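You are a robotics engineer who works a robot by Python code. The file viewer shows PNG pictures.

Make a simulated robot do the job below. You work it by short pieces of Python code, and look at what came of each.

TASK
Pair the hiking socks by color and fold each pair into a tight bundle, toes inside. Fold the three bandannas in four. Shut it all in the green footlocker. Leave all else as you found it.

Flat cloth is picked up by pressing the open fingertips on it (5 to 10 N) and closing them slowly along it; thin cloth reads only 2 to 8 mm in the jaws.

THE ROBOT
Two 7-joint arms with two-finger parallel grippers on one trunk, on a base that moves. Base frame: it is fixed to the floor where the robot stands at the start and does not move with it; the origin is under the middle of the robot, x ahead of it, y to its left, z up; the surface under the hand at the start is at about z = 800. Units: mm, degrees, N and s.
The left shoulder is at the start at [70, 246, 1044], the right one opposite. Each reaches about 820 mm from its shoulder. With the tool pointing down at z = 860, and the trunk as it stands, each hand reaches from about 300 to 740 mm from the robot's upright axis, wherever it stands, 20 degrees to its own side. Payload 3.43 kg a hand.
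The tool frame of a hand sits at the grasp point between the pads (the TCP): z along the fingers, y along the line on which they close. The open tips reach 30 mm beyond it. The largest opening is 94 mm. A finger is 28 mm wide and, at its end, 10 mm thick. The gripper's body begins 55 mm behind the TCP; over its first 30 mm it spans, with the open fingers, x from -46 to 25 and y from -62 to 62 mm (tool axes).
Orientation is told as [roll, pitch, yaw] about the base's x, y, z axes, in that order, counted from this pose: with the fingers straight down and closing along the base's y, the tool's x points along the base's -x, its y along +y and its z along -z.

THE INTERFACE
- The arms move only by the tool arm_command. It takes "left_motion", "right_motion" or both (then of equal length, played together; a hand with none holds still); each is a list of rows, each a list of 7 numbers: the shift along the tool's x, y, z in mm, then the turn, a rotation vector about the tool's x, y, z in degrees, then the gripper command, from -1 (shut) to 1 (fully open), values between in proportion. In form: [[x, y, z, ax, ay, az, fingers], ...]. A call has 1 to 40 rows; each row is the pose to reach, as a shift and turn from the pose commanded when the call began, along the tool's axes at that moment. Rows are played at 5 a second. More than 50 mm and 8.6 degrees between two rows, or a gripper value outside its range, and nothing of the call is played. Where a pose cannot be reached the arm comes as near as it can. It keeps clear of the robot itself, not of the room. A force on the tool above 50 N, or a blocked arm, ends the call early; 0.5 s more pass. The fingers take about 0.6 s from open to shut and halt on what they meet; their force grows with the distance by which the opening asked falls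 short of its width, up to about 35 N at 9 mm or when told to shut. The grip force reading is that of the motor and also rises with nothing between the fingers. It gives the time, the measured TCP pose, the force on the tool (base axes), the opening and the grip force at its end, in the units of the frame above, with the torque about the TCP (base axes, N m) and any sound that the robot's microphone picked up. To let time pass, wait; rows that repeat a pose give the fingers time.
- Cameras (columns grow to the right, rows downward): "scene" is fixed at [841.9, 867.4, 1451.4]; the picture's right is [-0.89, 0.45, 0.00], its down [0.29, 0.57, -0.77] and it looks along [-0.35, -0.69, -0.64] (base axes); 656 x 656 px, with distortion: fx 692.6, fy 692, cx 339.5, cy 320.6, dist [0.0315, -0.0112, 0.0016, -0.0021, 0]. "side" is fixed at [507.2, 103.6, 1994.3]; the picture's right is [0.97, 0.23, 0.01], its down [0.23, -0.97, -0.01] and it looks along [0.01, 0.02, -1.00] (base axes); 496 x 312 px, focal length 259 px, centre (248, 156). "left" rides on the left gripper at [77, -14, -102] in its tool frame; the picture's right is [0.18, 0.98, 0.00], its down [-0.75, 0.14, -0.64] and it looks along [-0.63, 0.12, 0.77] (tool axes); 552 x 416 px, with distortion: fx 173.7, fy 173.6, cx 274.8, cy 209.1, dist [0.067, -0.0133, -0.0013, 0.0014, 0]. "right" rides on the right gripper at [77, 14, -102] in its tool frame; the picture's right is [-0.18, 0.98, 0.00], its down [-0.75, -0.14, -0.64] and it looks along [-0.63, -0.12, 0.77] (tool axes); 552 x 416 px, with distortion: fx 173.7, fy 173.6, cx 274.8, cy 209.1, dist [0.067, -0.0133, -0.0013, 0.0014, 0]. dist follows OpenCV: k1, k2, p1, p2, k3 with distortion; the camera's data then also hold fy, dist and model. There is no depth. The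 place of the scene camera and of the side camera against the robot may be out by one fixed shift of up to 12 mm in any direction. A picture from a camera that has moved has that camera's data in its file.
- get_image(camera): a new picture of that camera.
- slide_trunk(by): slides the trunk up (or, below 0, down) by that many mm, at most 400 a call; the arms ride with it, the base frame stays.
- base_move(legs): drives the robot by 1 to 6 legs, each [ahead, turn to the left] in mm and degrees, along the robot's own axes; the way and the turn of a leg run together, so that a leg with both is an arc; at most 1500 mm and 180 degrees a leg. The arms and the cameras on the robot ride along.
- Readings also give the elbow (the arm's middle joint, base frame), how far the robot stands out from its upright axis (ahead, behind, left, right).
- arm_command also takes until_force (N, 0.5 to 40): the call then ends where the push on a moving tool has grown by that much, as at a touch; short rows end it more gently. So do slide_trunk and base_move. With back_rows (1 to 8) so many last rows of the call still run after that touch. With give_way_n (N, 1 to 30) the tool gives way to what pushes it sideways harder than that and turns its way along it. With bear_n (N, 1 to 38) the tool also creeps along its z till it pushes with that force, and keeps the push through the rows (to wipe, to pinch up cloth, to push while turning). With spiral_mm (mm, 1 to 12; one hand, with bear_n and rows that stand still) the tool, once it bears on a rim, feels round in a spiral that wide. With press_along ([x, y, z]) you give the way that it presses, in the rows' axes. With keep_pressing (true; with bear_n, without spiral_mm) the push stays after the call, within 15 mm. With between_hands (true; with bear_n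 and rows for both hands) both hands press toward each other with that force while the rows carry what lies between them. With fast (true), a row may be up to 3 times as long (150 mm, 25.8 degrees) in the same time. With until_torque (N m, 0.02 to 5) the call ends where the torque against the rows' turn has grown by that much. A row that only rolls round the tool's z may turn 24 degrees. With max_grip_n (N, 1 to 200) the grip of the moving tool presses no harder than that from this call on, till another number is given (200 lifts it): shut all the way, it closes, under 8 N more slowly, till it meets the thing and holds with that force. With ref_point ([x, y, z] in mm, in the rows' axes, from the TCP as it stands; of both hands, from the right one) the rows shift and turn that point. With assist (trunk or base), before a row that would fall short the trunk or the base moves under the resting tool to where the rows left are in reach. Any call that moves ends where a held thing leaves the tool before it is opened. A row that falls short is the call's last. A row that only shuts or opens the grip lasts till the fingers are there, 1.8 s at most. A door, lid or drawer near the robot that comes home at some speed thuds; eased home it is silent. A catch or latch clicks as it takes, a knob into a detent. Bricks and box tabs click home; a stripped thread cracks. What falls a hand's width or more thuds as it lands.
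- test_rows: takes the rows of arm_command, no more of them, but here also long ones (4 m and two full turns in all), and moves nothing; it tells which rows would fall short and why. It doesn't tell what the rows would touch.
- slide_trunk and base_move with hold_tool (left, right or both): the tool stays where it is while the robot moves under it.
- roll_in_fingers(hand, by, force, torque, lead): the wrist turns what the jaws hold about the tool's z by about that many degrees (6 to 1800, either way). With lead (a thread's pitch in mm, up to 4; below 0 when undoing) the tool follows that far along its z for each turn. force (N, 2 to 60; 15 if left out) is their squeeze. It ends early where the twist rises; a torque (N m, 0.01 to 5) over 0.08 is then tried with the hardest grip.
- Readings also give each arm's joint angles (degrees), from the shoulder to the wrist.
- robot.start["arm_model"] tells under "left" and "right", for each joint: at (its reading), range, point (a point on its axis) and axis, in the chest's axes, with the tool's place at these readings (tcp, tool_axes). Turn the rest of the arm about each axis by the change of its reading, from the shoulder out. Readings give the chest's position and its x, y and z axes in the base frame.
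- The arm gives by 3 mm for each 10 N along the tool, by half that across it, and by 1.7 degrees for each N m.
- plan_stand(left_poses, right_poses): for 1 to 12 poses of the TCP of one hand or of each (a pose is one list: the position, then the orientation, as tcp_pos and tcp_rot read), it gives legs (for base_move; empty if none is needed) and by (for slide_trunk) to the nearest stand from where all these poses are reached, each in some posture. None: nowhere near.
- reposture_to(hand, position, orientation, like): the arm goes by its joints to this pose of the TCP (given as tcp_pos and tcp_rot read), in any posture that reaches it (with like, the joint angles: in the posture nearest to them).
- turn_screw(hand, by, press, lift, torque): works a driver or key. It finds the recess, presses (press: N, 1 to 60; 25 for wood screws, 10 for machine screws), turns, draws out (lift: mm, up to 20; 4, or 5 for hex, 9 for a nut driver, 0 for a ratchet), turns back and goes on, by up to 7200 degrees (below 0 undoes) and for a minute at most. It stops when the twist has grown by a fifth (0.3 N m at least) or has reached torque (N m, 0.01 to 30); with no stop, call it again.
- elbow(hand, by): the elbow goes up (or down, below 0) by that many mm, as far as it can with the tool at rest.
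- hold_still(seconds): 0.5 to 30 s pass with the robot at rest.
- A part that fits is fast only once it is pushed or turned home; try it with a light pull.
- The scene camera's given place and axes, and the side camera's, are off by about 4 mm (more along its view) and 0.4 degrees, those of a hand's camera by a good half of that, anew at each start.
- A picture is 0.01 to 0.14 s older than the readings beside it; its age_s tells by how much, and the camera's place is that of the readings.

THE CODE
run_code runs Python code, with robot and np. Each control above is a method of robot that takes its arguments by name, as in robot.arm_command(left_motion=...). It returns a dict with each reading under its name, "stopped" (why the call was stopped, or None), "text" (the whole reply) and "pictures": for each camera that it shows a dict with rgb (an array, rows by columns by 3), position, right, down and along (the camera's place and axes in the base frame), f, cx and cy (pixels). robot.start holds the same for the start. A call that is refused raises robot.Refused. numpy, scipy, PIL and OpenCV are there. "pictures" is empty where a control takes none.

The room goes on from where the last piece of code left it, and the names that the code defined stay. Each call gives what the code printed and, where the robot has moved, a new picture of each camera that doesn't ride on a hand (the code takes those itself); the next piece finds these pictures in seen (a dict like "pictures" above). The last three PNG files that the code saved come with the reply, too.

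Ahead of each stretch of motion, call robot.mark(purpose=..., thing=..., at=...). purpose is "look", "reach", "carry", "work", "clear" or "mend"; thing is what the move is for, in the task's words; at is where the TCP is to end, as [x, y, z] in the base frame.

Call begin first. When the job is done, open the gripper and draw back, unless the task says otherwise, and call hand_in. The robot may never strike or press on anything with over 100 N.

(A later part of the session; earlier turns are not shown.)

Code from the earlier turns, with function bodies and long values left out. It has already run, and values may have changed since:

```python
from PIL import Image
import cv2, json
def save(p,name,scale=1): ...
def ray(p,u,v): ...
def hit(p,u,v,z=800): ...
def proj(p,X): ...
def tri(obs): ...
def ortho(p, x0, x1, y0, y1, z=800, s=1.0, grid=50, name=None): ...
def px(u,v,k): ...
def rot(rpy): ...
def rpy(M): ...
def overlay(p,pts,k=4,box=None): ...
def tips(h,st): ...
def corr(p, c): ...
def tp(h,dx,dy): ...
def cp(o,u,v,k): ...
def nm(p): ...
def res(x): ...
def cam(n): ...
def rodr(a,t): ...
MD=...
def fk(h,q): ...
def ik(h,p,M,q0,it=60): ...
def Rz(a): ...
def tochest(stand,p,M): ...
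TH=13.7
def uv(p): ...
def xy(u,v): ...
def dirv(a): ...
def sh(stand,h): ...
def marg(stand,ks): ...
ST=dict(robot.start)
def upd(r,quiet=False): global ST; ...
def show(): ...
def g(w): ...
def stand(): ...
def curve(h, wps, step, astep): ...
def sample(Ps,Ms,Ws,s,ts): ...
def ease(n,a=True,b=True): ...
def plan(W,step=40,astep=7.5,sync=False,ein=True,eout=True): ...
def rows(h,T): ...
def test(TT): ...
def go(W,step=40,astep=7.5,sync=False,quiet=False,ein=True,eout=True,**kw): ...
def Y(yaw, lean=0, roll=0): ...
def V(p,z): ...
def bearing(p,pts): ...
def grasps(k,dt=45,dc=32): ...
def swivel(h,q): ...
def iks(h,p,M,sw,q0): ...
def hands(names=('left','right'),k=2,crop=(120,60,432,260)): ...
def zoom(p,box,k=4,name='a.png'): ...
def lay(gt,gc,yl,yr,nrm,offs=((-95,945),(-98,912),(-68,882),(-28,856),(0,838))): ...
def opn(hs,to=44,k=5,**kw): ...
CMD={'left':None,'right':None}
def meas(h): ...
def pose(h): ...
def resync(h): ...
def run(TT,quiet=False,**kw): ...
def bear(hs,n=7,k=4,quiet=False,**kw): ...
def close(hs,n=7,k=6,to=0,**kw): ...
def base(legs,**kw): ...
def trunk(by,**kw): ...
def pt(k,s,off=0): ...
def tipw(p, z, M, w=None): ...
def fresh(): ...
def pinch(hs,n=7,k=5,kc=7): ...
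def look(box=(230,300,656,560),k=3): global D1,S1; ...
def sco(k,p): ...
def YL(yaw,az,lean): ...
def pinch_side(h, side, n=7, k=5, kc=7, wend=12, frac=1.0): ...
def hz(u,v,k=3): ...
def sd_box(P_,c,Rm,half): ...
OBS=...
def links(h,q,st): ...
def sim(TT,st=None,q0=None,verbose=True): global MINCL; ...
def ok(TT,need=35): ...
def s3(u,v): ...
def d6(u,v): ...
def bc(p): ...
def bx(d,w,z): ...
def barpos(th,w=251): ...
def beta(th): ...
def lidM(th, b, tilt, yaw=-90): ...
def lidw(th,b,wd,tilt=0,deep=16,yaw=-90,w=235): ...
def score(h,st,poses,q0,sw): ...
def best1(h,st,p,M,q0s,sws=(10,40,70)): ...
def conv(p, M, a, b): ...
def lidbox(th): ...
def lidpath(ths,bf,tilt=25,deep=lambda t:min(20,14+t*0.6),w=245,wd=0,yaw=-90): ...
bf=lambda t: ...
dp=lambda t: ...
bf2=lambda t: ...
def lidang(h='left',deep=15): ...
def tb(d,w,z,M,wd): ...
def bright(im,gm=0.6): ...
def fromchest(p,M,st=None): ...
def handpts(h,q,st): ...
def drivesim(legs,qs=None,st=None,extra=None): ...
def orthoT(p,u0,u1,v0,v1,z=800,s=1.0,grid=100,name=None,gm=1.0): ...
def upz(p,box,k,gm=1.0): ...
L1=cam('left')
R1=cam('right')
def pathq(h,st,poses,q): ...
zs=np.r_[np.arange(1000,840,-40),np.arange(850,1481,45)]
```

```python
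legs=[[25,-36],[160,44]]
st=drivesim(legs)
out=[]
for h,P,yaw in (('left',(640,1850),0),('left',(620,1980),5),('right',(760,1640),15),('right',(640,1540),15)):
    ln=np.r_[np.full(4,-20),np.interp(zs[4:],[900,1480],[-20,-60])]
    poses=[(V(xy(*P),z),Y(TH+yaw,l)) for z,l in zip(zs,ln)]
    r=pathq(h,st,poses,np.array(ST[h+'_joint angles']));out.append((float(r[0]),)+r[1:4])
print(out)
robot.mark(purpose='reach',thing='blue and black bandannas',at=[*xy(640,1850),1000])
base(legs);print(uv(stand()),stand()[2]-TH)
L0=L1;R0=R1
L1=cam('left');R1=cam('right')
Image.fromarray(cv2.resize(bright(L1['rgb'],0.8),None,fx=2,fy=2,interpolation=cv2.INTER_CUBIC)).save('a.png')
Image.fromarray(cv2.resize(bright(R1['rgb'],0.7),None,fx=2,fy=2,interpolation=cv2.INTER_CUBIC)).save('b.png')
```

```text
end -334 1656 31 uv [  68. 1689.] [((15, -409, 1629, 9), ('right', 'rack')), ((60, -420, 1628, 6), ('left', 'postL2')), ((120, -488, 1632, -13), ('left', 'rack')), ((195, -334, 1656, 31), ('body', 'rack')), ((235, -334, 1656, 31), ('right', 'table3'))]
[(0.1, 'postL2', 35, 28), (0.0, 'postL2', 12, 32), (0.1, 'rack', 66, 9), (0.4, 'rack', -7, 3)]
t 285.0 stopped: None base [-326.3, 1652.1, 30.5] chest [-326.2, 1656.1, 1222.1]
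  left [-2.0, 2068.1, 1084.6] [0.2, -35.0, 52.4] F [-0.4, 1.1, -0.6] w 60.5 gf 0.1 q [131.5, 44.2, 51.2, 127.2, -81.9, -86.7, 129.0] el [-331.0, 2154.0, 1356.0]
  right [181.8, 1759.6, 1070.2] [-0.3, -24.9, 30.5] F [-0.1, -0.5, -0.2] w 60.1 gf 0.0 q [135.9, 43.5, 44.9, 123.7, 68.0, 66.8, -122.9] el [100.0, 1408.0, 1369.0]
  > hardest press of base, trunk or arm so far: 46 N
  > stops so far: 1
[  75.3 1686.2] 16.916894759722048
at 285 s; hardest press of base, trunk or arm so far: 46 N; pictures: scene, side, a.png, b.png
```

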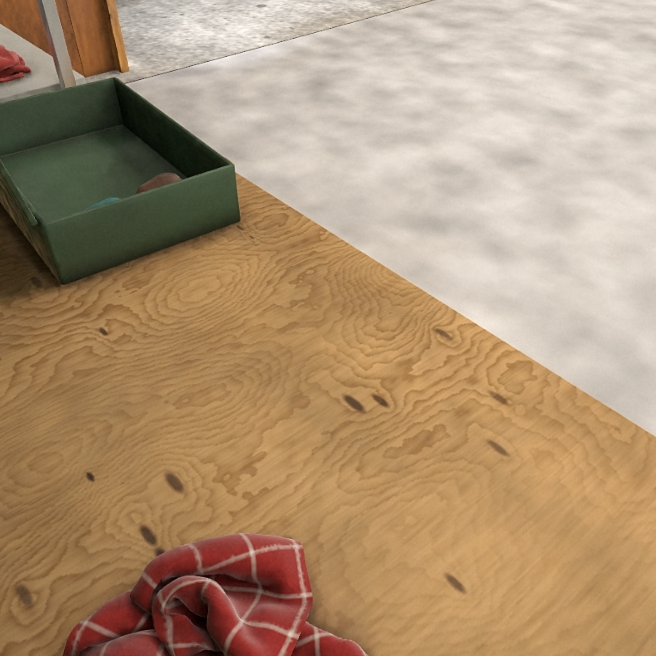

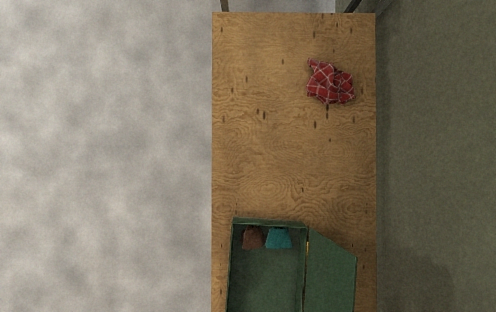

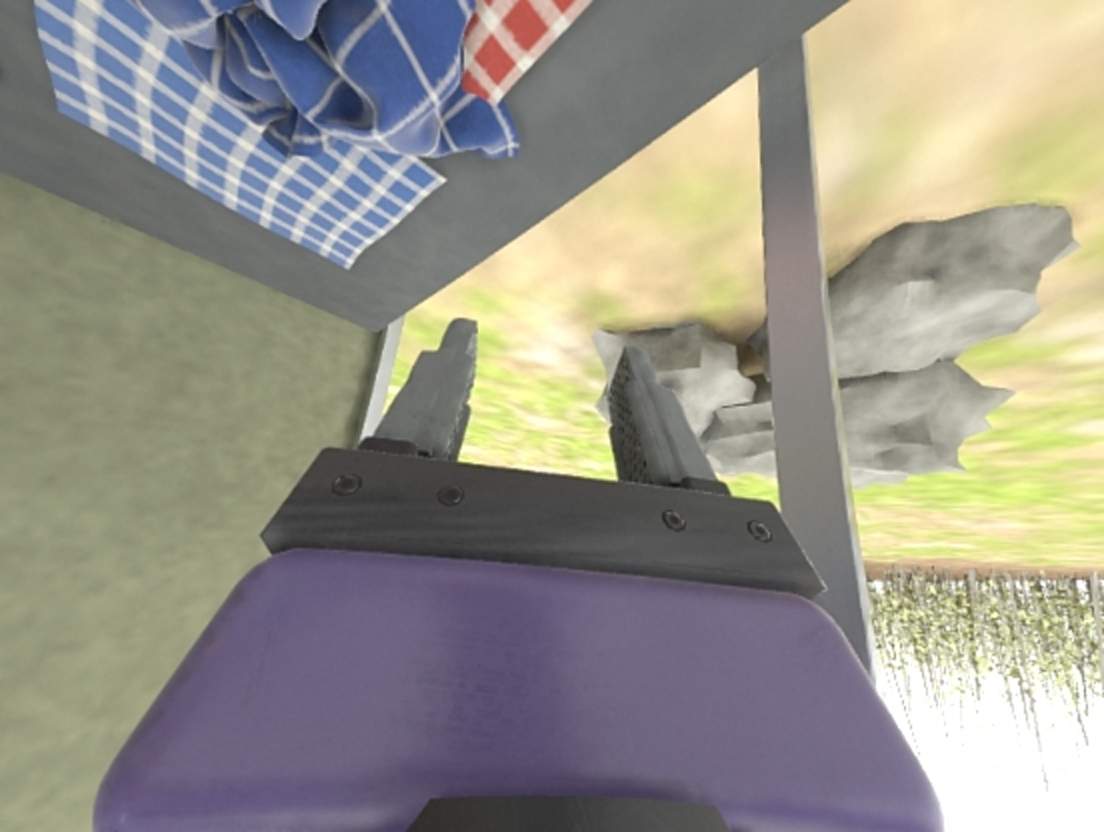

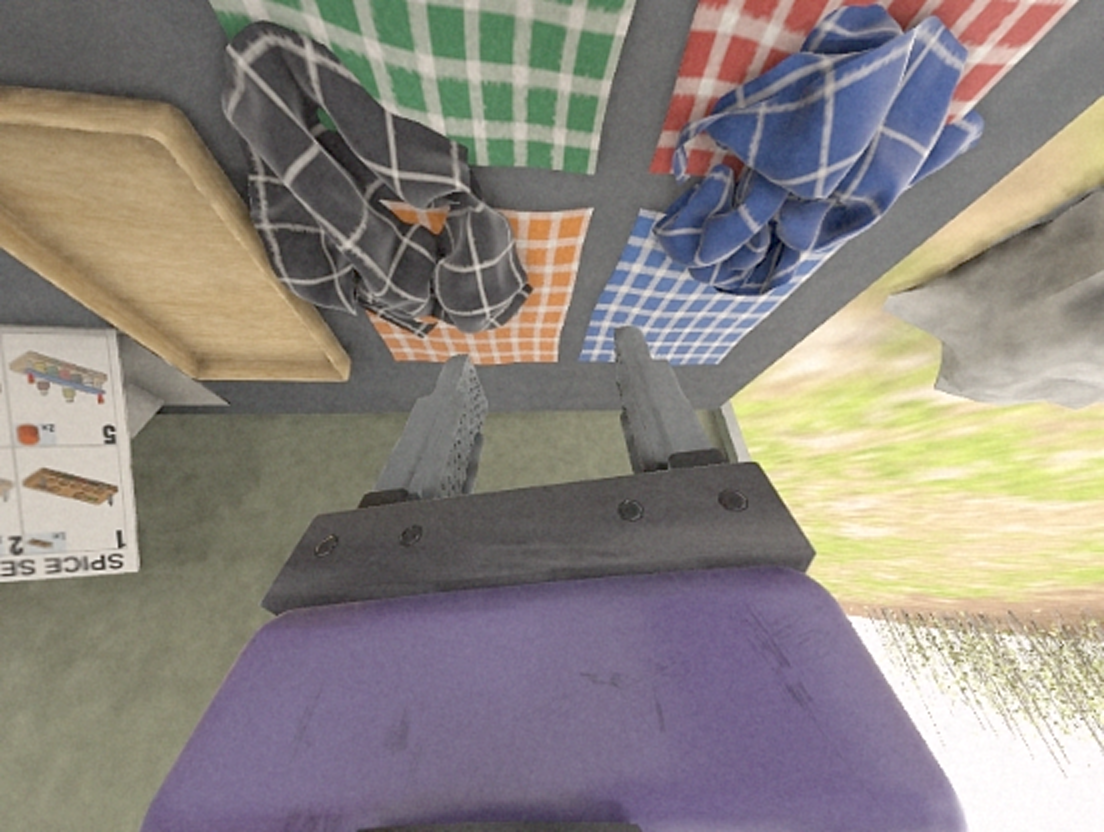

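```python
La,Ra=L1,R1
TT=plan({'left':[(V(xy(630,1885),985),Y(TH+5,-10),50)],'right':[(V(xy(715,1610),985),Y(TH+12,-12),50)]})
if ok(TT,25):
    robot.mark(purpose='reach',thing='blue and black bandannas',at=[*xy(630,1885),985])
    run(TT)
    L1=cam('left');R1=cam('right')
    Image.fromarray(cv2.resize(bright(L1['rgb'][:230,100:450],0.8),None,fx=3.2,fy=3.2,interpolation=cv2.INTER_CUBIC)).save('a.png')
    Image.fromarray(cv2.resize(bright(R1['rgb'][:230,100:450],0.6),None,fx=3.2,fy=3.2,interpolation=cv2.INTER_CUBIC)).save('b.png')
```

```text
Traceback (most recent call last):
  File "code97", line 3, in <module>
    TT=plan({'left':[(V(xy(630,1885),985),Y(TH+5,-10),50)],'right':[(V(xy(715,1610),985),Y(TH+12,-12),50)]})
                                          ~^^^^^^^^^^
  File "code11", line 85, in Y
    return Rz(yaw)@rot([roll,lean,0])
                   ~~~^^^^^^^^^^^^^^^
  File "code5", line 3, in rot
    def rot(rpy): return R.from_euler('xyz',rpy,degrees=True).as_matrix()@R0
                         ~~~~~~~~~~~~~~~~~~~~~~~~~~~~~~~~~~~~~~~~~~~~~~~~^~~
ValueError: matmul: Input operand 1 does not have enough dimensions (has 0, gufunc core with signature (n?,k),(k,m?)->(n?,m?) requires 1)
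at 285 s; hardest press of base, trunk or arm so far: 46 N; pictures: none, as the robot has not moved
```

```python
Lp,Rp=L0,R0
R0=np.diag([-1.,1,-1])
for h in CMD: CMD[h]=None
print(meas('left')[1].round(2)); print((Rz(stand()[2])@fk('left',np.array(ST['left_joint angles']))[1]).round(2))
TT=plan({'left':[(V(xy(630,1885),985),Y(TH+5,-10),50)],'right':[(V(xy(715,1610),985),Y(TH+12,-12),50)]})
if ok(TT,25):
    robot.mark(purpose='reach',thing='blue and black bandannas',at=[*xy(630,1885),985])
    run(TT)
    L1=cam('left');R1=cam('right')
    Image.fromarray(cv2.resize(bright(L1['rgb'][:230,100:450],0.8),None,fx=3.2,fy=3.2,interpolation=cv2.INTER_CUBIC)).save('a.png')
    Image.fromarray(cv2.resize(bright(R1['rgb'][:230,100:450],0.6),None,fx=3.2,fy=3.2,interpolation=cv2.INTER_CUBIC)).save('b.png')
```

```text
[[-0.5 -0.8  0.3]
 [-0.7  0.6  0.5]
 [-0.6  0.  -0.8]]
[[-0.5 -0.8  0.3]
 [-0.7  0.6  0.5]
 [-0.6  0.  -0.8]]
left n 8 maxerr 0.0 qend [100.  14.  67.  75. -60. -78.  70.] qmin [100.  14.  52.  75. -82. -85.  70.] qmax [129.  42.  67. 125. -60. -76. 125.] clear postL2 26 elbow end [-168. 2086. 1261.]
right n 8 maxerr 0.3 qend [ 117.   40.   44.   90.   85.   64. -151.] qmin [ 117.   40.   43.   90.   69.   64. -151.] qmax [ 135.   44.   44.  122.   85.   66. -124.] clear rack 113 elbow end [ 135. 1446. 1309.]
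TEST every row is in reach
t 287.1 stopped: None base [-326.3, 1652.1, 30.5] chest [-326.4, 1655.4, 1221.9]
  left [165.1, 1980.1, 985.3] [0.2, -9.9, 18.8] F [-0.1, 0.7, 0.0] w 51.5 gf 0.1 q [99.8, 14.0, 67.6, 74.8, -60.3, -79.0, 70.0] el [-168.0, 2085.0, 1260.0]
  right [313.0, 1733.3, 984.8] [0.0, -12.0, 25.7] F [0.1, -0.1, -0.4] w 50.0 gf 0.0 q [116.7, 39.8, 44.0, 90.2, 85.4, 64.5, -150.8] el [135.0, 1445.0, 1309.0]
  > left joints allow a turn about the tool's z of: [250.0, -140.0]
  > right joints allow a turn about the tool's z of: [320.0, -20.0]
  > hardest press of base, trunk or arm so far: 46 N
  > stops so far: 1
at 287 s; hardest press of base, trunk or arm so far: 46 N; pictures: scene, side, a.png, b.png
```

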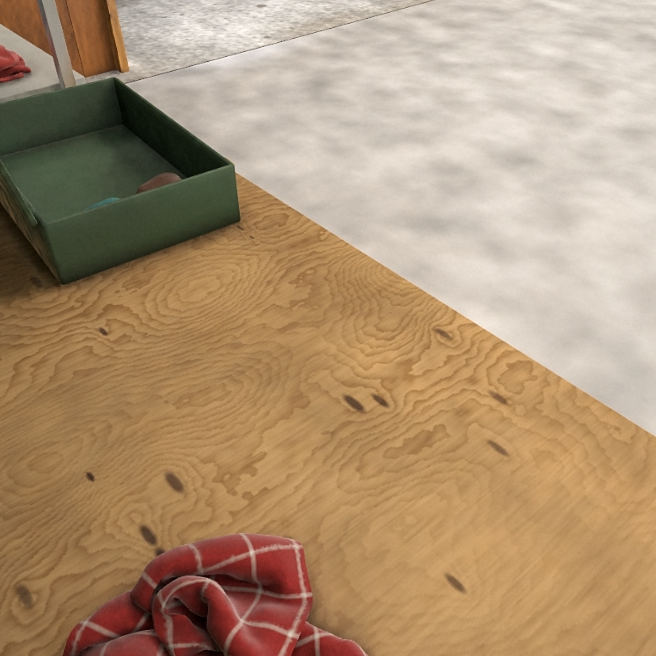

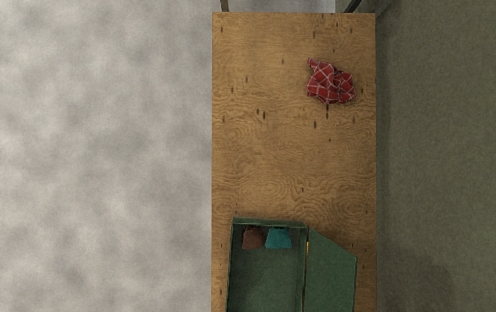

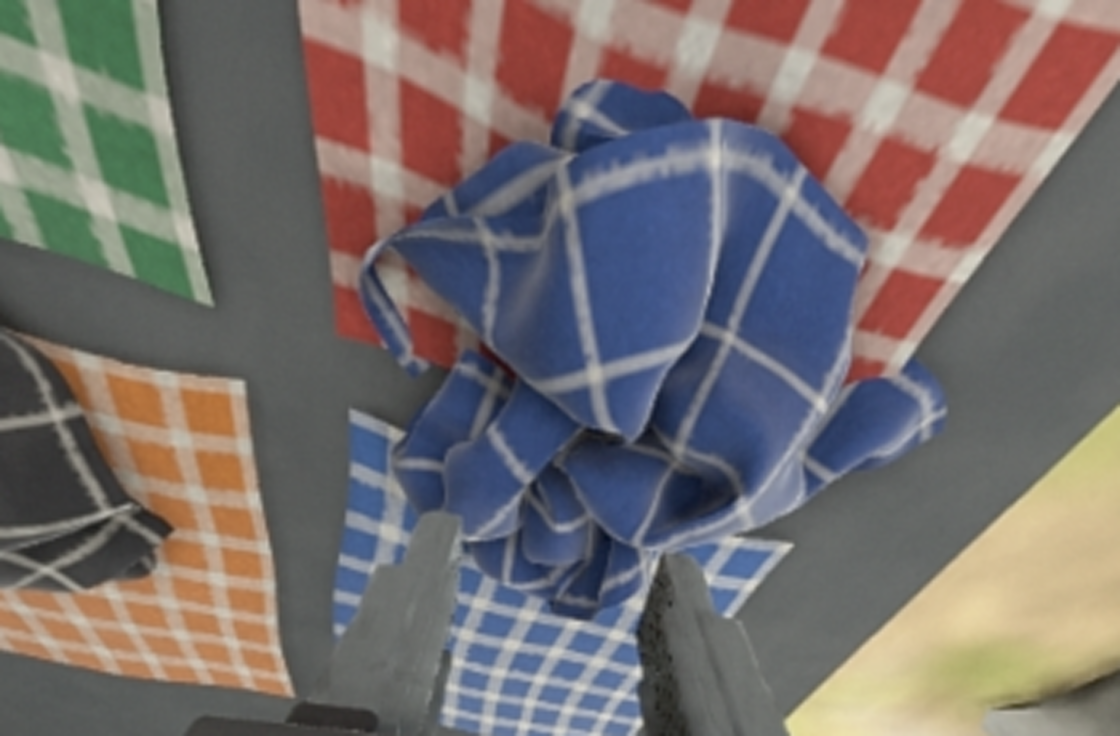

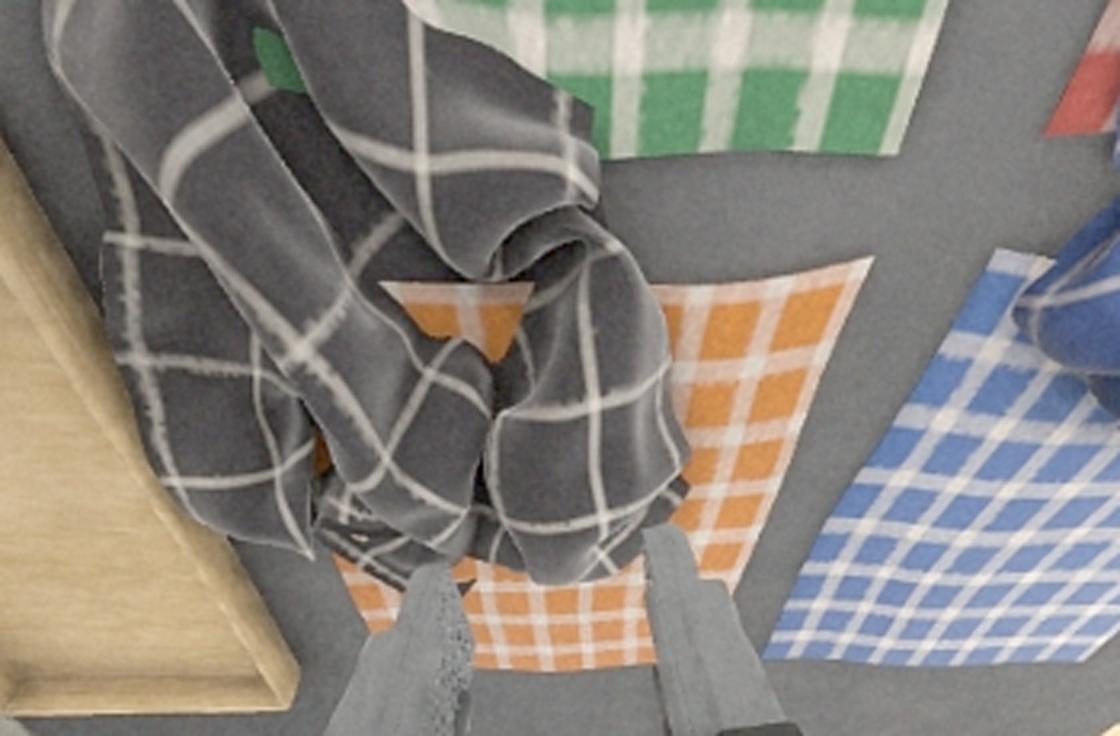

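```python
def patch(p,X,r=40,k=6,gm=0.75,marks=()):
    u,v=proj(p,X);u=int(u);v=int(v)
    H,W=p['rgb'].shape[:2]
    x0=int(np.clip(u-r,0,W-2*r));y0=int(np.clip(v-r,0,H-2*r))
    im=cv2.resize(bright(p['rgb'][y0:y0+2*r,x0:x0+2*r],gm),None,fx=k,fy=k,interpolation=cv2.INTER_CUBIC)
    for m in marks:
        a,b=proj(p,m);cv2.circle(im,(int((a-x0+.5)*k),int((b-y0+.5)*k)),3,(0,255,0),1)
    for t in range(-(-x0//10)*10,x0+2*r,10): cv2.putText(im,str(t),(int((t-x0+.5)*k)-10,10),0,0.33,(255,255,0),1);cv2.line(im,(int((t-x0+.5)*k),12),(int((t-x0+.5)*k),17),(255,255,0),1)
    for t in range(-(-y0//10)*10,y0+2*r,10): cv2.putText(im,str(t),(0,int((t-y0+.5)*k)+3),0,0.33,(255,255,0),1);cv2.line(im,(22,int((t-y0+.5)*k)),(27,int((t-y0+.5)*k)),(255,255,0),1)
    return im
def multi(ps,X,r=40,k=6,gm=0.75,marks=(),name='a.png',cols=2):
    ims=[patch(p,X,r,k,gm,marks) for p in ps]
    while len(ims)%cols: ims.append(np.zeros_like(ims[0]))
    Image.fromarray(np.vstack([np.hstack(ims[i:i+cols]) for i in range(0,len(ims),cols)])).save(name)
multi([L1,R1,Ra,Lp],V(xy(620,1820),820),r=35,k=7,name='a.png')
multi([L1,R1,Ra,Rp],V(xy(760,1640),830),r=45,k=6,gm=0.55,name='b.png')
```

```text
at 287 s; hardest press of base, trunk or arm so far: 46 N; pictures: a.png, b.png
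```

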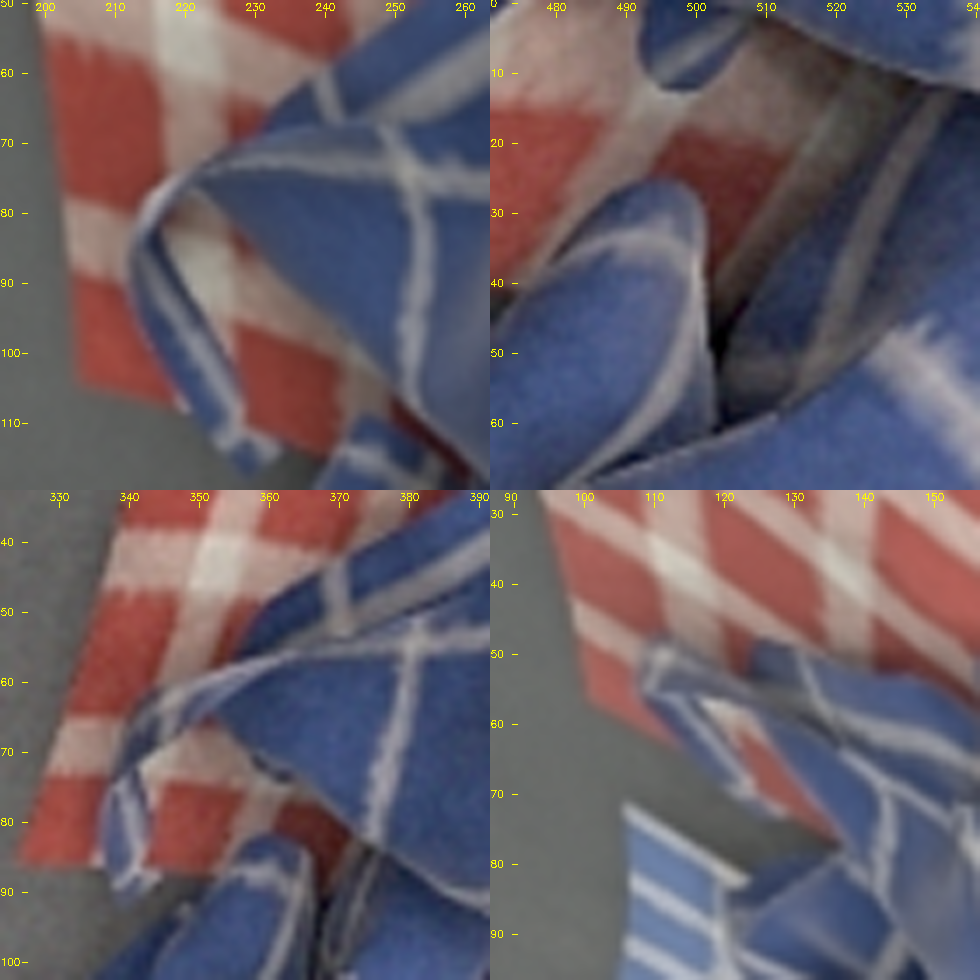

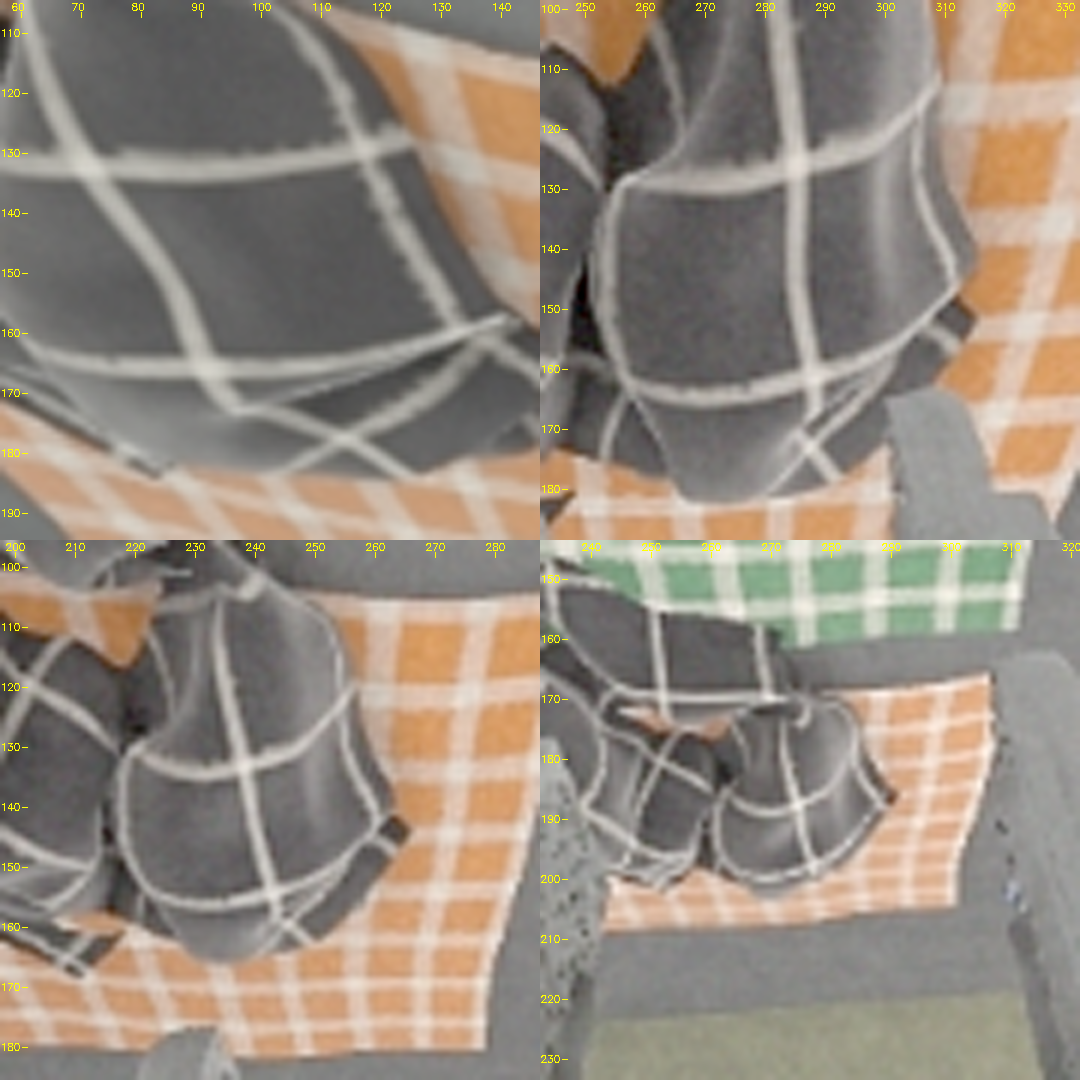

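```python
def T3(name,obs):
    X,res=tri(obs);print(name,'uv',uv(X).round(0),'z',X[2],res);return X
def pp(name,p,u,v,z):
    X=hit(p,u,v,z);print(name,uv(X).round(0),z);return X
T3('blue corner cross',[(L1,227.5,112),(Ra,340.5,87),(Lp,123.5,70)])
T3('blue corner tip',[(L1,229.5,117),(Ra,339.5,91),(Lp,123.5,72)])
T3('blue bend',[(L1,214.5,83),(Ra,341,70),(Lp,109,53)])
T3('blue cross2',[(L1,251,73),(Ra,380.5,54.5),(Lp,141,66)])
T3('blue top cross',[(L1,100+598/3.2,378/3.2),(Ra,826/2,172/2)])
T3('blue cross3',[(L1,100+567/3.2,193/3.2),(Ra,828/2,82/2)])
T3('red napkin corner',[(L1,204.5,104),(Ra,324.5,85.5),(Lp,100,57)])
T3('black corner cross',[(L1,133.5,160),(R1,311,146),(Ra,260,143),(Rp,288,186)])
T3('black cross A',[(L1,90,166),(R1,287.5,162),(Ra,242.5,155),(Rp,277,198)])
T3('black cross B',[(L1,71,132.5),(R1,285,126),(Ra,238,133),(Rp,274,188)])
T3('black cross C',[(L1,117,129.5),(R1,305.5,117),(Ra,255,122)])
T3('black lower cross',[(L1,114,178),(R1,286.5,173),(Ra,245,160)])
T3('black lower cross2',[(L1,137,161),(R1,308,153),(Ra,260,145)])
```

```text
blue corner cross uv [ 658. 1816.] z 802.4 [0.4, 1.2, 1.1]
blue corner tip uv [ 664. 1818.] z 801.8 [2.0, 0.8, 1.7]
blue bend uv [ 627. 1800.] z 811.1 [1.9, 1.4, 0.7]
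blue cross2 uv [ 601. 1844.] z 821.5 [0.8, 0.6, 0.5]
blue top cross uv [ 617. 1893.] z 864.2 [0.3, 0.3]
blue cross3 uv [ 579. 1869.] z 837.8 [0.1, 0.1]
red napkin corner uv [ 656. 1785.] z 804.8 [0.8, 1.2, 1.2]
black corner cross uv [ 769. 1676.] z 820.8 [3.4, 1.1, 2.0, 4.5]
black cross A uv [ 770. 1637.] z 858.0 [0.4, 0.2, 0.8, 0.9]
black cross B uv [ 724. 1630.] z 847.9 [0.5, 0.5, 0.6, 0.9]
black cross C uv [ 727. 1663.] z 813.1 [0.7, 1.3, 1.7]
black lower cross uv [ 810. 1641.] z 836.8 [0.6, 1.2, 0.6]
black lower cross2 uv [ 780. 1675.] z 817.7 [2.5, 2.2, 1.1]
at 287 s; hardest press of base, trunk or arm so far: 46 N; pictures: none, as the robot has not moved
```

```python
Ml=Y(TH+2,-10);Mr=Y(TH+9,-12)
Pl=xy(612,1885);Pr=xy(745,1635)
TT=plan({'left':[tipw(Pl,890,Ml,66),tipw(Pl,822,Ml,66)],'right':[tipw(Pr,890,Mr,66),tipw(Pr,820,Mr,66)]},step=30)
if ok(TT,20):
    robot.mark(purpose='reach',thing='blue and black bandannas',at=list(tipw(Pl,822,Ml)[0]))
    r=run(TT)
    if not r['stopped']:
        close(['left','right'],0,k=5)
        hands(crop=(100,20,450,260),k=1.6)
```

```text
left n 7 maxerr 0.4 qend [ 87.  13.  62.  73. -75. -65.  66.] qmin [ 87.  13.  62.  73. -75. -77.  66.] qmax [ 99.  16.  67.  80. -62. -65.  70.] clear postL2 24 elbow end [-164. 2082. 1193.]
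right n 7 maxerr 0.5 qend [  95.   28.   46.   71.   86.   52. -145.] qmin [  95.   28.   45.   71.   86.   52. -150.] qmax [ 114.   38.   46.   88.   87.   64. -145.] clear rack 72 elbow end [ 148. 1512. 1225.]
TEST every row is in reach
t 289.4 stopped: None base [-326.3, 1652.1, 30.5] chest [-326.2, 1655.1, 1222.7]
  left [143.3, 1974.3, 851.9] [0.2, -9.9, 15.7] F [0.2, 0.5, 0.8] w 65.9 gf 0.1 q [87.1, 12.3, 61.9, 72.4, -74.6, -64.5, 66.2] el [-163.0, 2080.0, 1194.0]
  right [331.0, 1761.9, 849.5] [0.1, -11.8, 22.7] F [0.0, -0.4, 0.6] w 66.6 gf 0.0 q [94.9, 28.6, 46.7, 70.5, 86.2, 52.7, -145.7] el [148.0, 1511.0, 1225.0]
  > left joints allow a turn about the tool's z of: [240.0, -110.0]
  > right joints allow a turn about the tool's z of: [320.0, -20.0]
  > hardest press of base, trunk or arm so far: 46 N
  > stops so far: 1
t 305.8 stopped: None base [-326.3, 1652.1, 30.5] chest [-326.3, 1655.2, 1222.7]
  left [142.7, 1973.9, 851.8] [0.2, -9.9, 15.7] F [-0.2, 0.7, 0.8] w 6.8 gf 22.6 q [87.2, 12.3, 61.8, 72.5, -74.5, -64.5, 66.3] el [-163.0, 2080.0, 1195.1]
  right [331.2, 1762.2, 849.4] [0.1, -11.8, 22.7] F [-0.2, 0.1, 0.3] w 6.5 gf 9.1 q [94.8, 28.5, 46.8, 70.3, 86.3, 52.8, -145.8] el [148.0, 1511.0, 1225.0]
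  > left joints allow a turn about the tool's z of: [240.0, -110.0]
  > right joints allow a turn about the tool's z of: [320.0, -20.0]
  > hardest press of base, trunk or arm so far: 46 N
  > stops so far: 1
at 306 s; hardest press of base, trunk or arm so far: 46 N; pictures: scene, side, h.png
```

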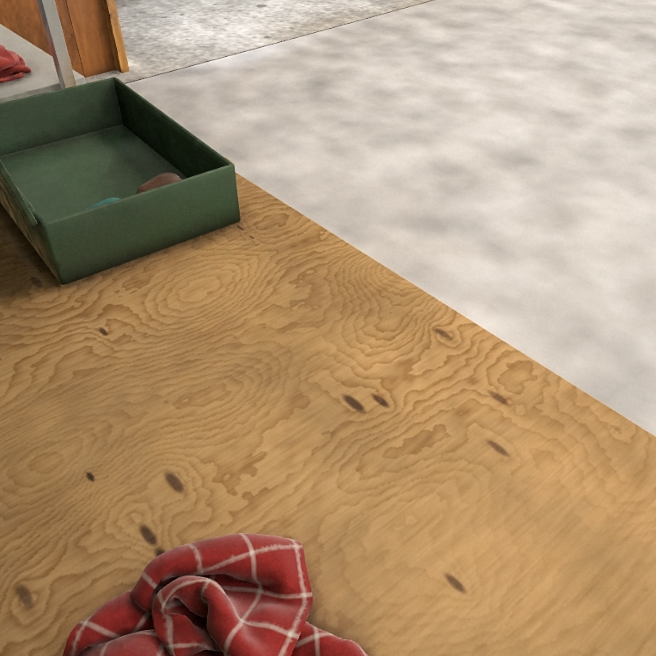

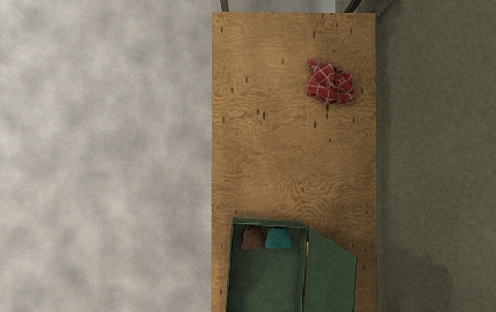

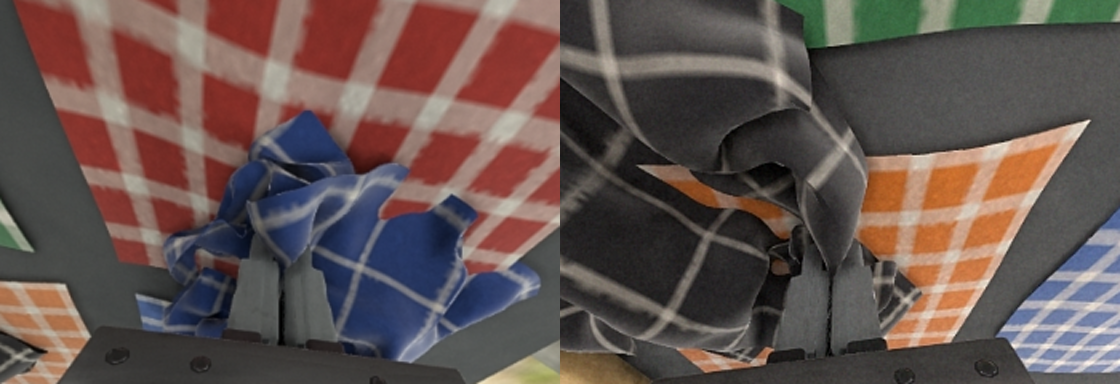

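```python
Pl2=xy(640,1895);Pr2=xy(735,1610)
TT=plan({'left':[(V(Pl2,1060),Y(TH+2,-15),0)],'right':[(V(Pr2,1060),Y(TH+9,-15),0)]},step=25)
if ok(TT,15):
    robot.mark(purpose='carry',thing='blue and black bandannas',at=[*Pl2,1060])
    r=run(TT)
    hands(crop=(40,0,510,260),k=1.3)
    Image.fromarray(cv2.resize(bright(L1['rgb'][:260],0.8),None,fx=2,fy=2,interpolation=cv2.INTER_CUBIC)).save('a.png')
    Image.fromarray(cv2.resize(bright(R1['rgb'][:260],0.7),None,fx=2,fy=2,interpolation=cv2.INTER_CUBIC)).save('b.png')
```

```text
left n 11 maxerr 0.5 qend [107.  18.  70.  78. -59. -81.  67.] qmin [ 88.  13.  62.  73. -74. -81.  66.] qmax [107.  18.  70.  79. -59. -65.  68.] clear postL2 24 elbow end [-186. 2095. 1294.]
right n 11 maxerr 0.4 qend [ 124.   39.   45.   88.   87.   71. -153.] qmin [  96.   29.   45.   72.   85.   53. -153.] qmax [ 124.   39.   46.   88.   87.   71. -145.] clear rack 77 elbow end [ 124. 1441. 1337.]
TEST every row is in reach
t 311.9 stopped: None base [-326.3, 1652.1, 30.5] chest [-326.0, 1655.3, 1222.7]
  left [173.3, 1991.9, 1060.5] [0.1, -14.8, 15.6] F [0.0, 0.9, -1.0] w 6.8 gf 22.5 q [106.4, 17.5, 70.7, 77.8, -58.6, -81.7, 67.3] el [-185.0, 2095.0, 1294.0]
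  right [332.5, 1737.1, 1060.3] [0.1, -15.2, 22.7] F [-0.5, 0.1, -1.1] w 6.5 gf 9.4 q [123.8, 39.9, 45.5, 88.4, 86.1, 71.3, -153.2] el [124.0, 1438.0, 1337.0]
  > left joints allow a turn about the tool's z of: [250.0, -150.0]
  > right joints allow a turn about the tool's z of: [330.0, -10.0]
  > hardest press of base, trunk or arm so far: 46 N
  > stops so far: 1
at 312 s; hardest press of base, trunk or arm so far: 46 N; pictures: scene, side, h.png, a.png, b.png
```

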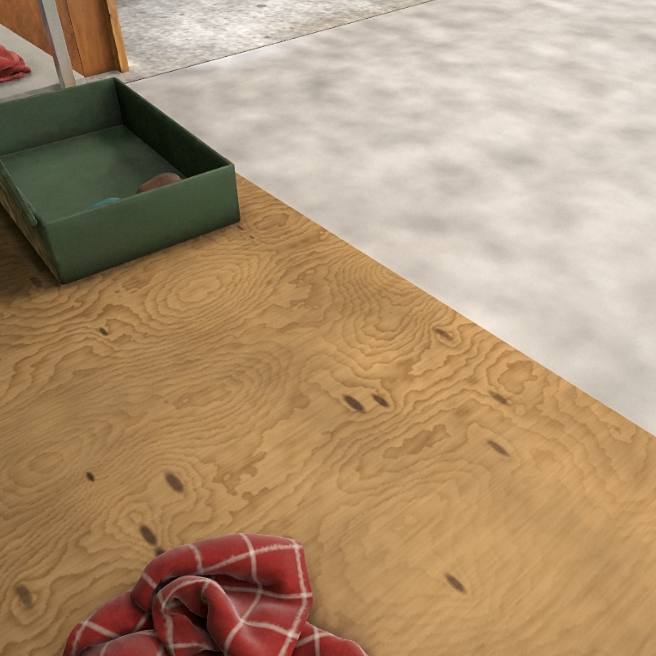

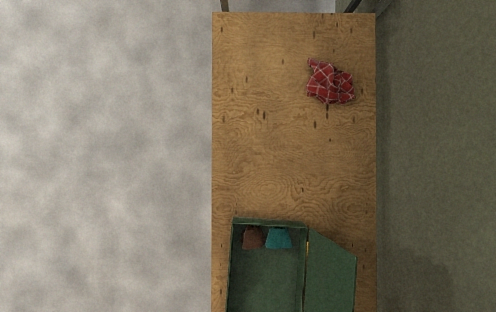

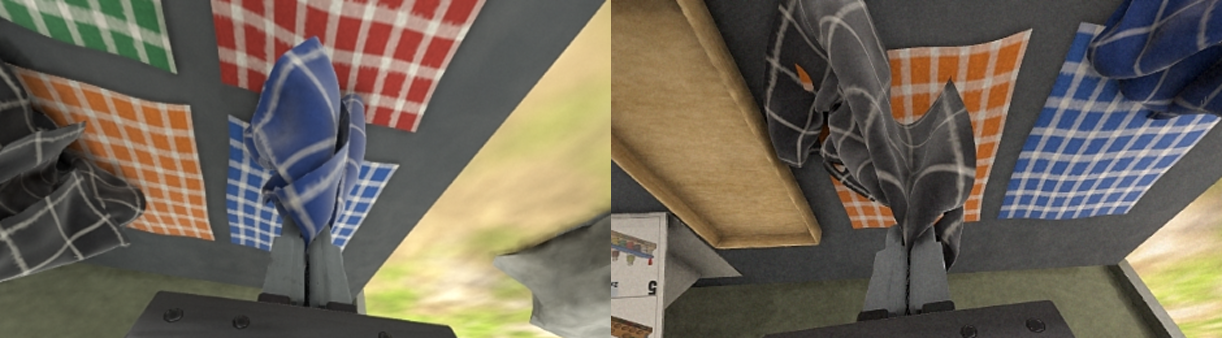

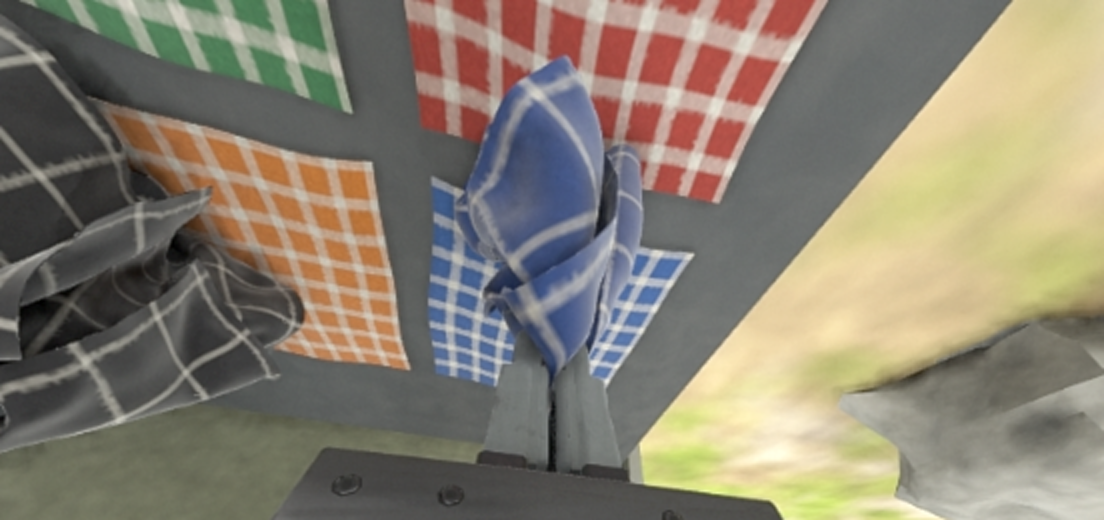

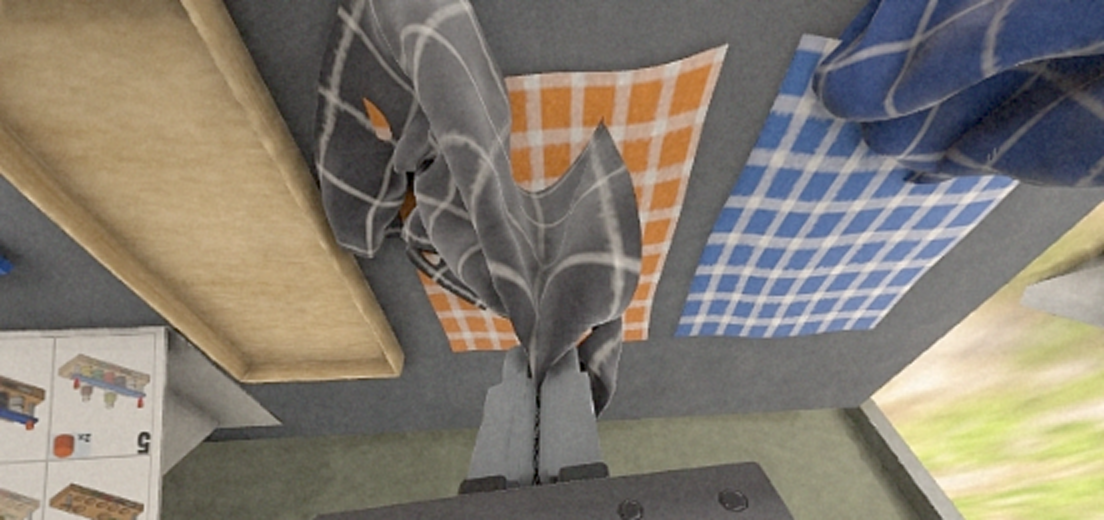

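```python
TT=plan({'left':[(V(xy(650,1885),1190),Y(TH+5,-25),0)],'right':[(V(xy(710,1570),1190),Y(TH+5,-28),0),(V(xy(690,1570),1330),Y(TH+5,-48),0)]},step=32)
if ok(TT,15):
    r=run(TT)
    L1=cam('left');R1=cam('right')
    Image.fromarray(cv2.resize(bright(L1['rgb'][:260],0.8),None,fx=2,fy=2,interpolation=cv2.INTER_CUBIC)).save('a.png')
    Image.fromarray(cv2.resize(bright(R1['rgb'][:260],0.7),None,fx=2,fy=2,interpolation=cv2.INTER_CUBIC)).save('b.png')
```

```text
left n 11 maxerr 0.2 qend [118.  18.  75.  78. -56. -86.  73.] qmin [107.  18.  71.  78. -59. -86.  68.] qmax [118.  18.  75.  79. -56. -82.  73.] clear postL2 31 elbow end [-203. 2085. 1349.]
right n 11 maxerr 0.5 qend [ 162.   51.   45.  107.   68.   80. -144.] qmin [ 126.   41.   42.   90.   68.   72. -153.] qmax [ 162.   51.   45.  107.   85.   81. -144.] clear rack 167 elbow end [  39. 1337. 1403.]
TEST every row is in reach
t 315.7 stopped: None base [-326.3, 1652.1, 30.5] chest [-326.4, 1655.3, 1222.8]
  left [184.4, 1984.7, 1190.1] [-0.1, -25.0, 18.6] F [0.1, 1.3, -0.3] w 6.8 gf 22.0 q [117.9, 17.6, 74.9, 78.3, -56.0, -86.2, 73.0] el [-203.0, 2085.0, 1349.0]
  right [298.3, 1687.6, 1330.2] [0.1, -48.0, 18.7] F [-0.6, -0.1, -0.3] w 6.5 gf 8.9 q [156.6, 54.5, 51.1, 107.6, 63.5, 85.0, -146.0] el [51.0, 1334.0, 1387.0]
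  > left joints allow a turn about the tool's z of: [260.0, -140.0]
  > right joints allow a turn about the tool's z of: [330.0, -30.0]
  > hardest press of base, trunk or arm so far: 46 N
  > stops so far: 1
at 316 s; hardest press of base, trunk or arm so far: 46 N; pictures: scene, side, a.png, b.png
```

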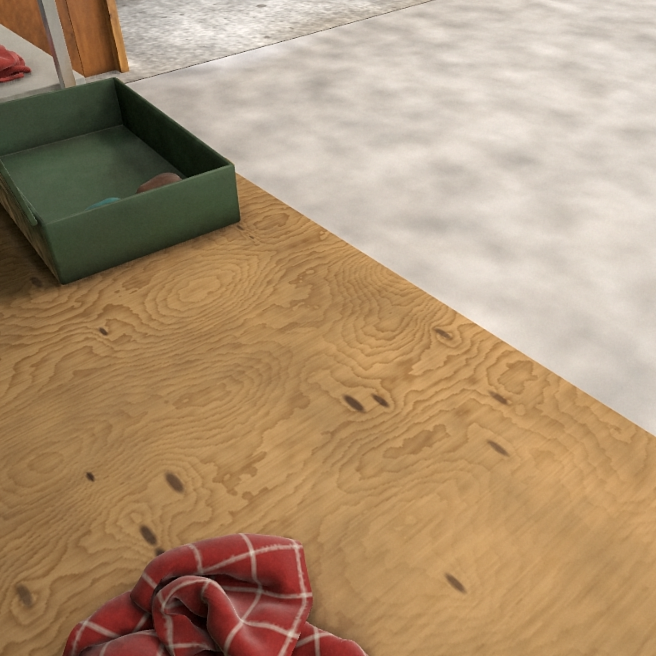

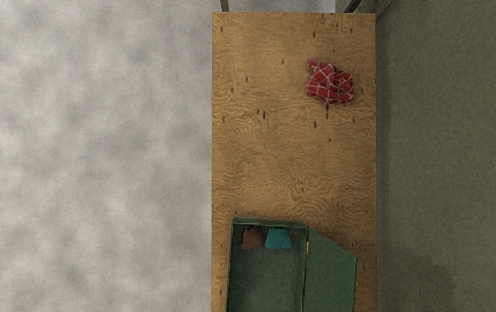

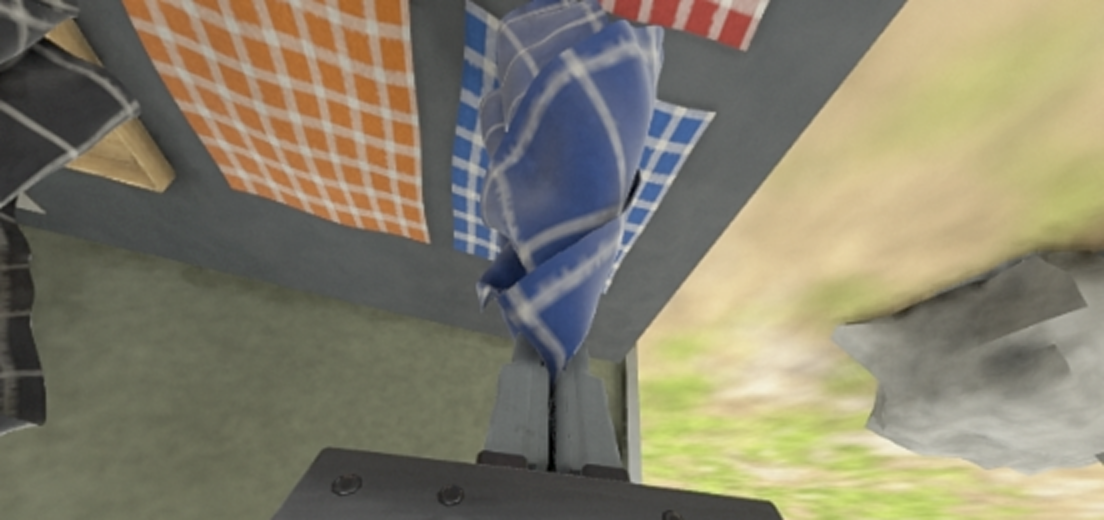

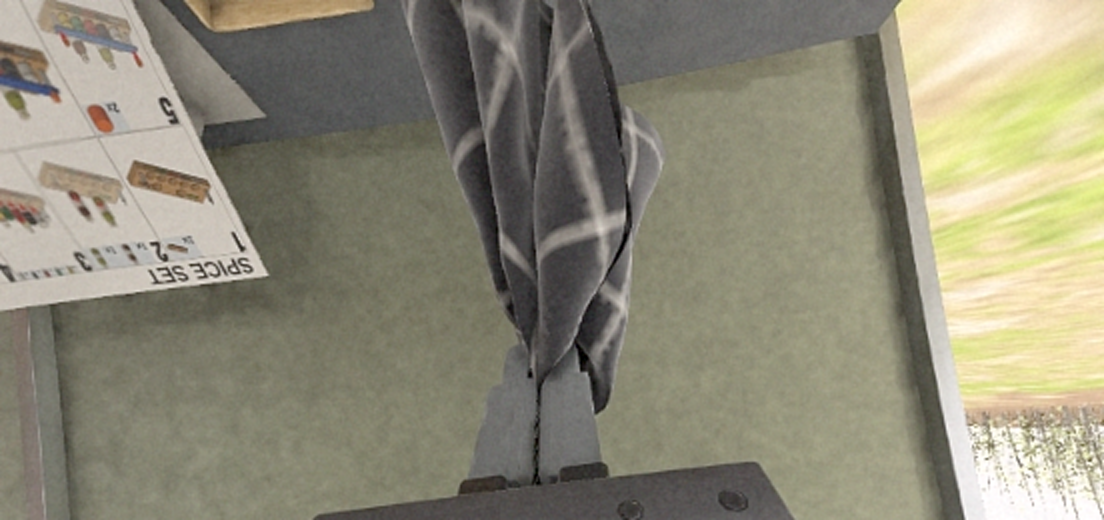

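```python
orthoT(L1,560,1130,1350,2140,z=803,s=1.3,grid=50,name='a.png',gm=0.8)
```

```text
at 316 s; hardest press of base, trunk or arm so far: 46 N; pictures: a.png
```

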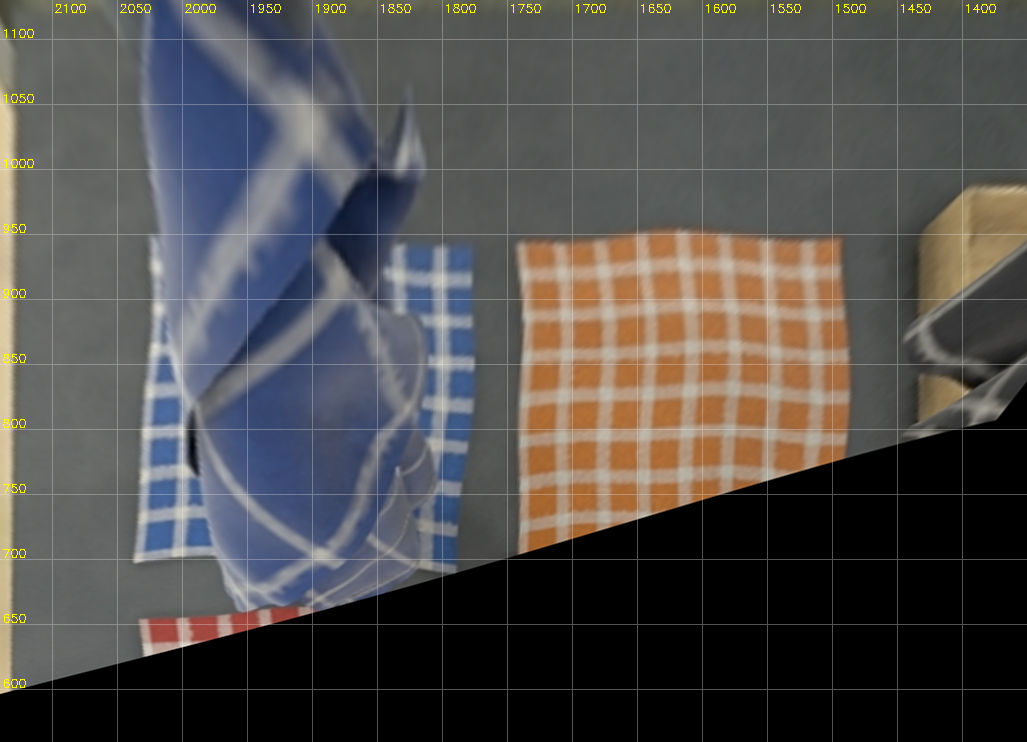

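```python
legs=[[-410,0],[0,-58],[200,-49]]
st=drivesim(legs)
robot.mark(purpose='carry',thing='blue and black bandannas',at=[*xy(380,100),1190])
r=base(legs);print(uv(stand()),stand()[2]-TH)
```

```text
end -560 1294 -76 uv [-237. 1390.] [((70, -348, 1642, 31), ('left', 'postL2')), ((163, -679, 1446, 0), ('left', 'rack')), ((206, -348, 1642, 31), ('body', 'rack')), ((226, -348, 1642, 31), ('right', 'rack')), ((297, -348, 1642, 31), ('body', 'table3'))]
t 324.0 stopped: None base [-548.6, 1296.3, -76.1] chest [-550.9, 1297.8, 1222.8]
  left [-382.4, 713.6, 1190.5] [-0.1, -25.0, -88.0] F [0.7, -0.1, -0.5] w 6.5 gf 21.4 q [118.2, 17.5, 74.5, 78.2, -55.8, -86.0, 72.9] el [-176.0, 1056.0, 1350.0]
  right [-699.8, 690.1, 1330.5] [0.2, -47.9, -88.0] F [-0.5, 0.4, 0.0] w 6.5 gf 9.6 q [156.7, 54.6, 51.1, 107.5, 63.7, 84.9, -146.2] el [-968.0, 1029.0, 1387.0]
  > hardest press of base, trunk or arm so far: 46 N
  > stops so far: 1
[-227.9 1391.4] -89.77770869616387
at 324 s; hardest press of base, trunk or arm so far: 46 N; pictures: scene, side
```

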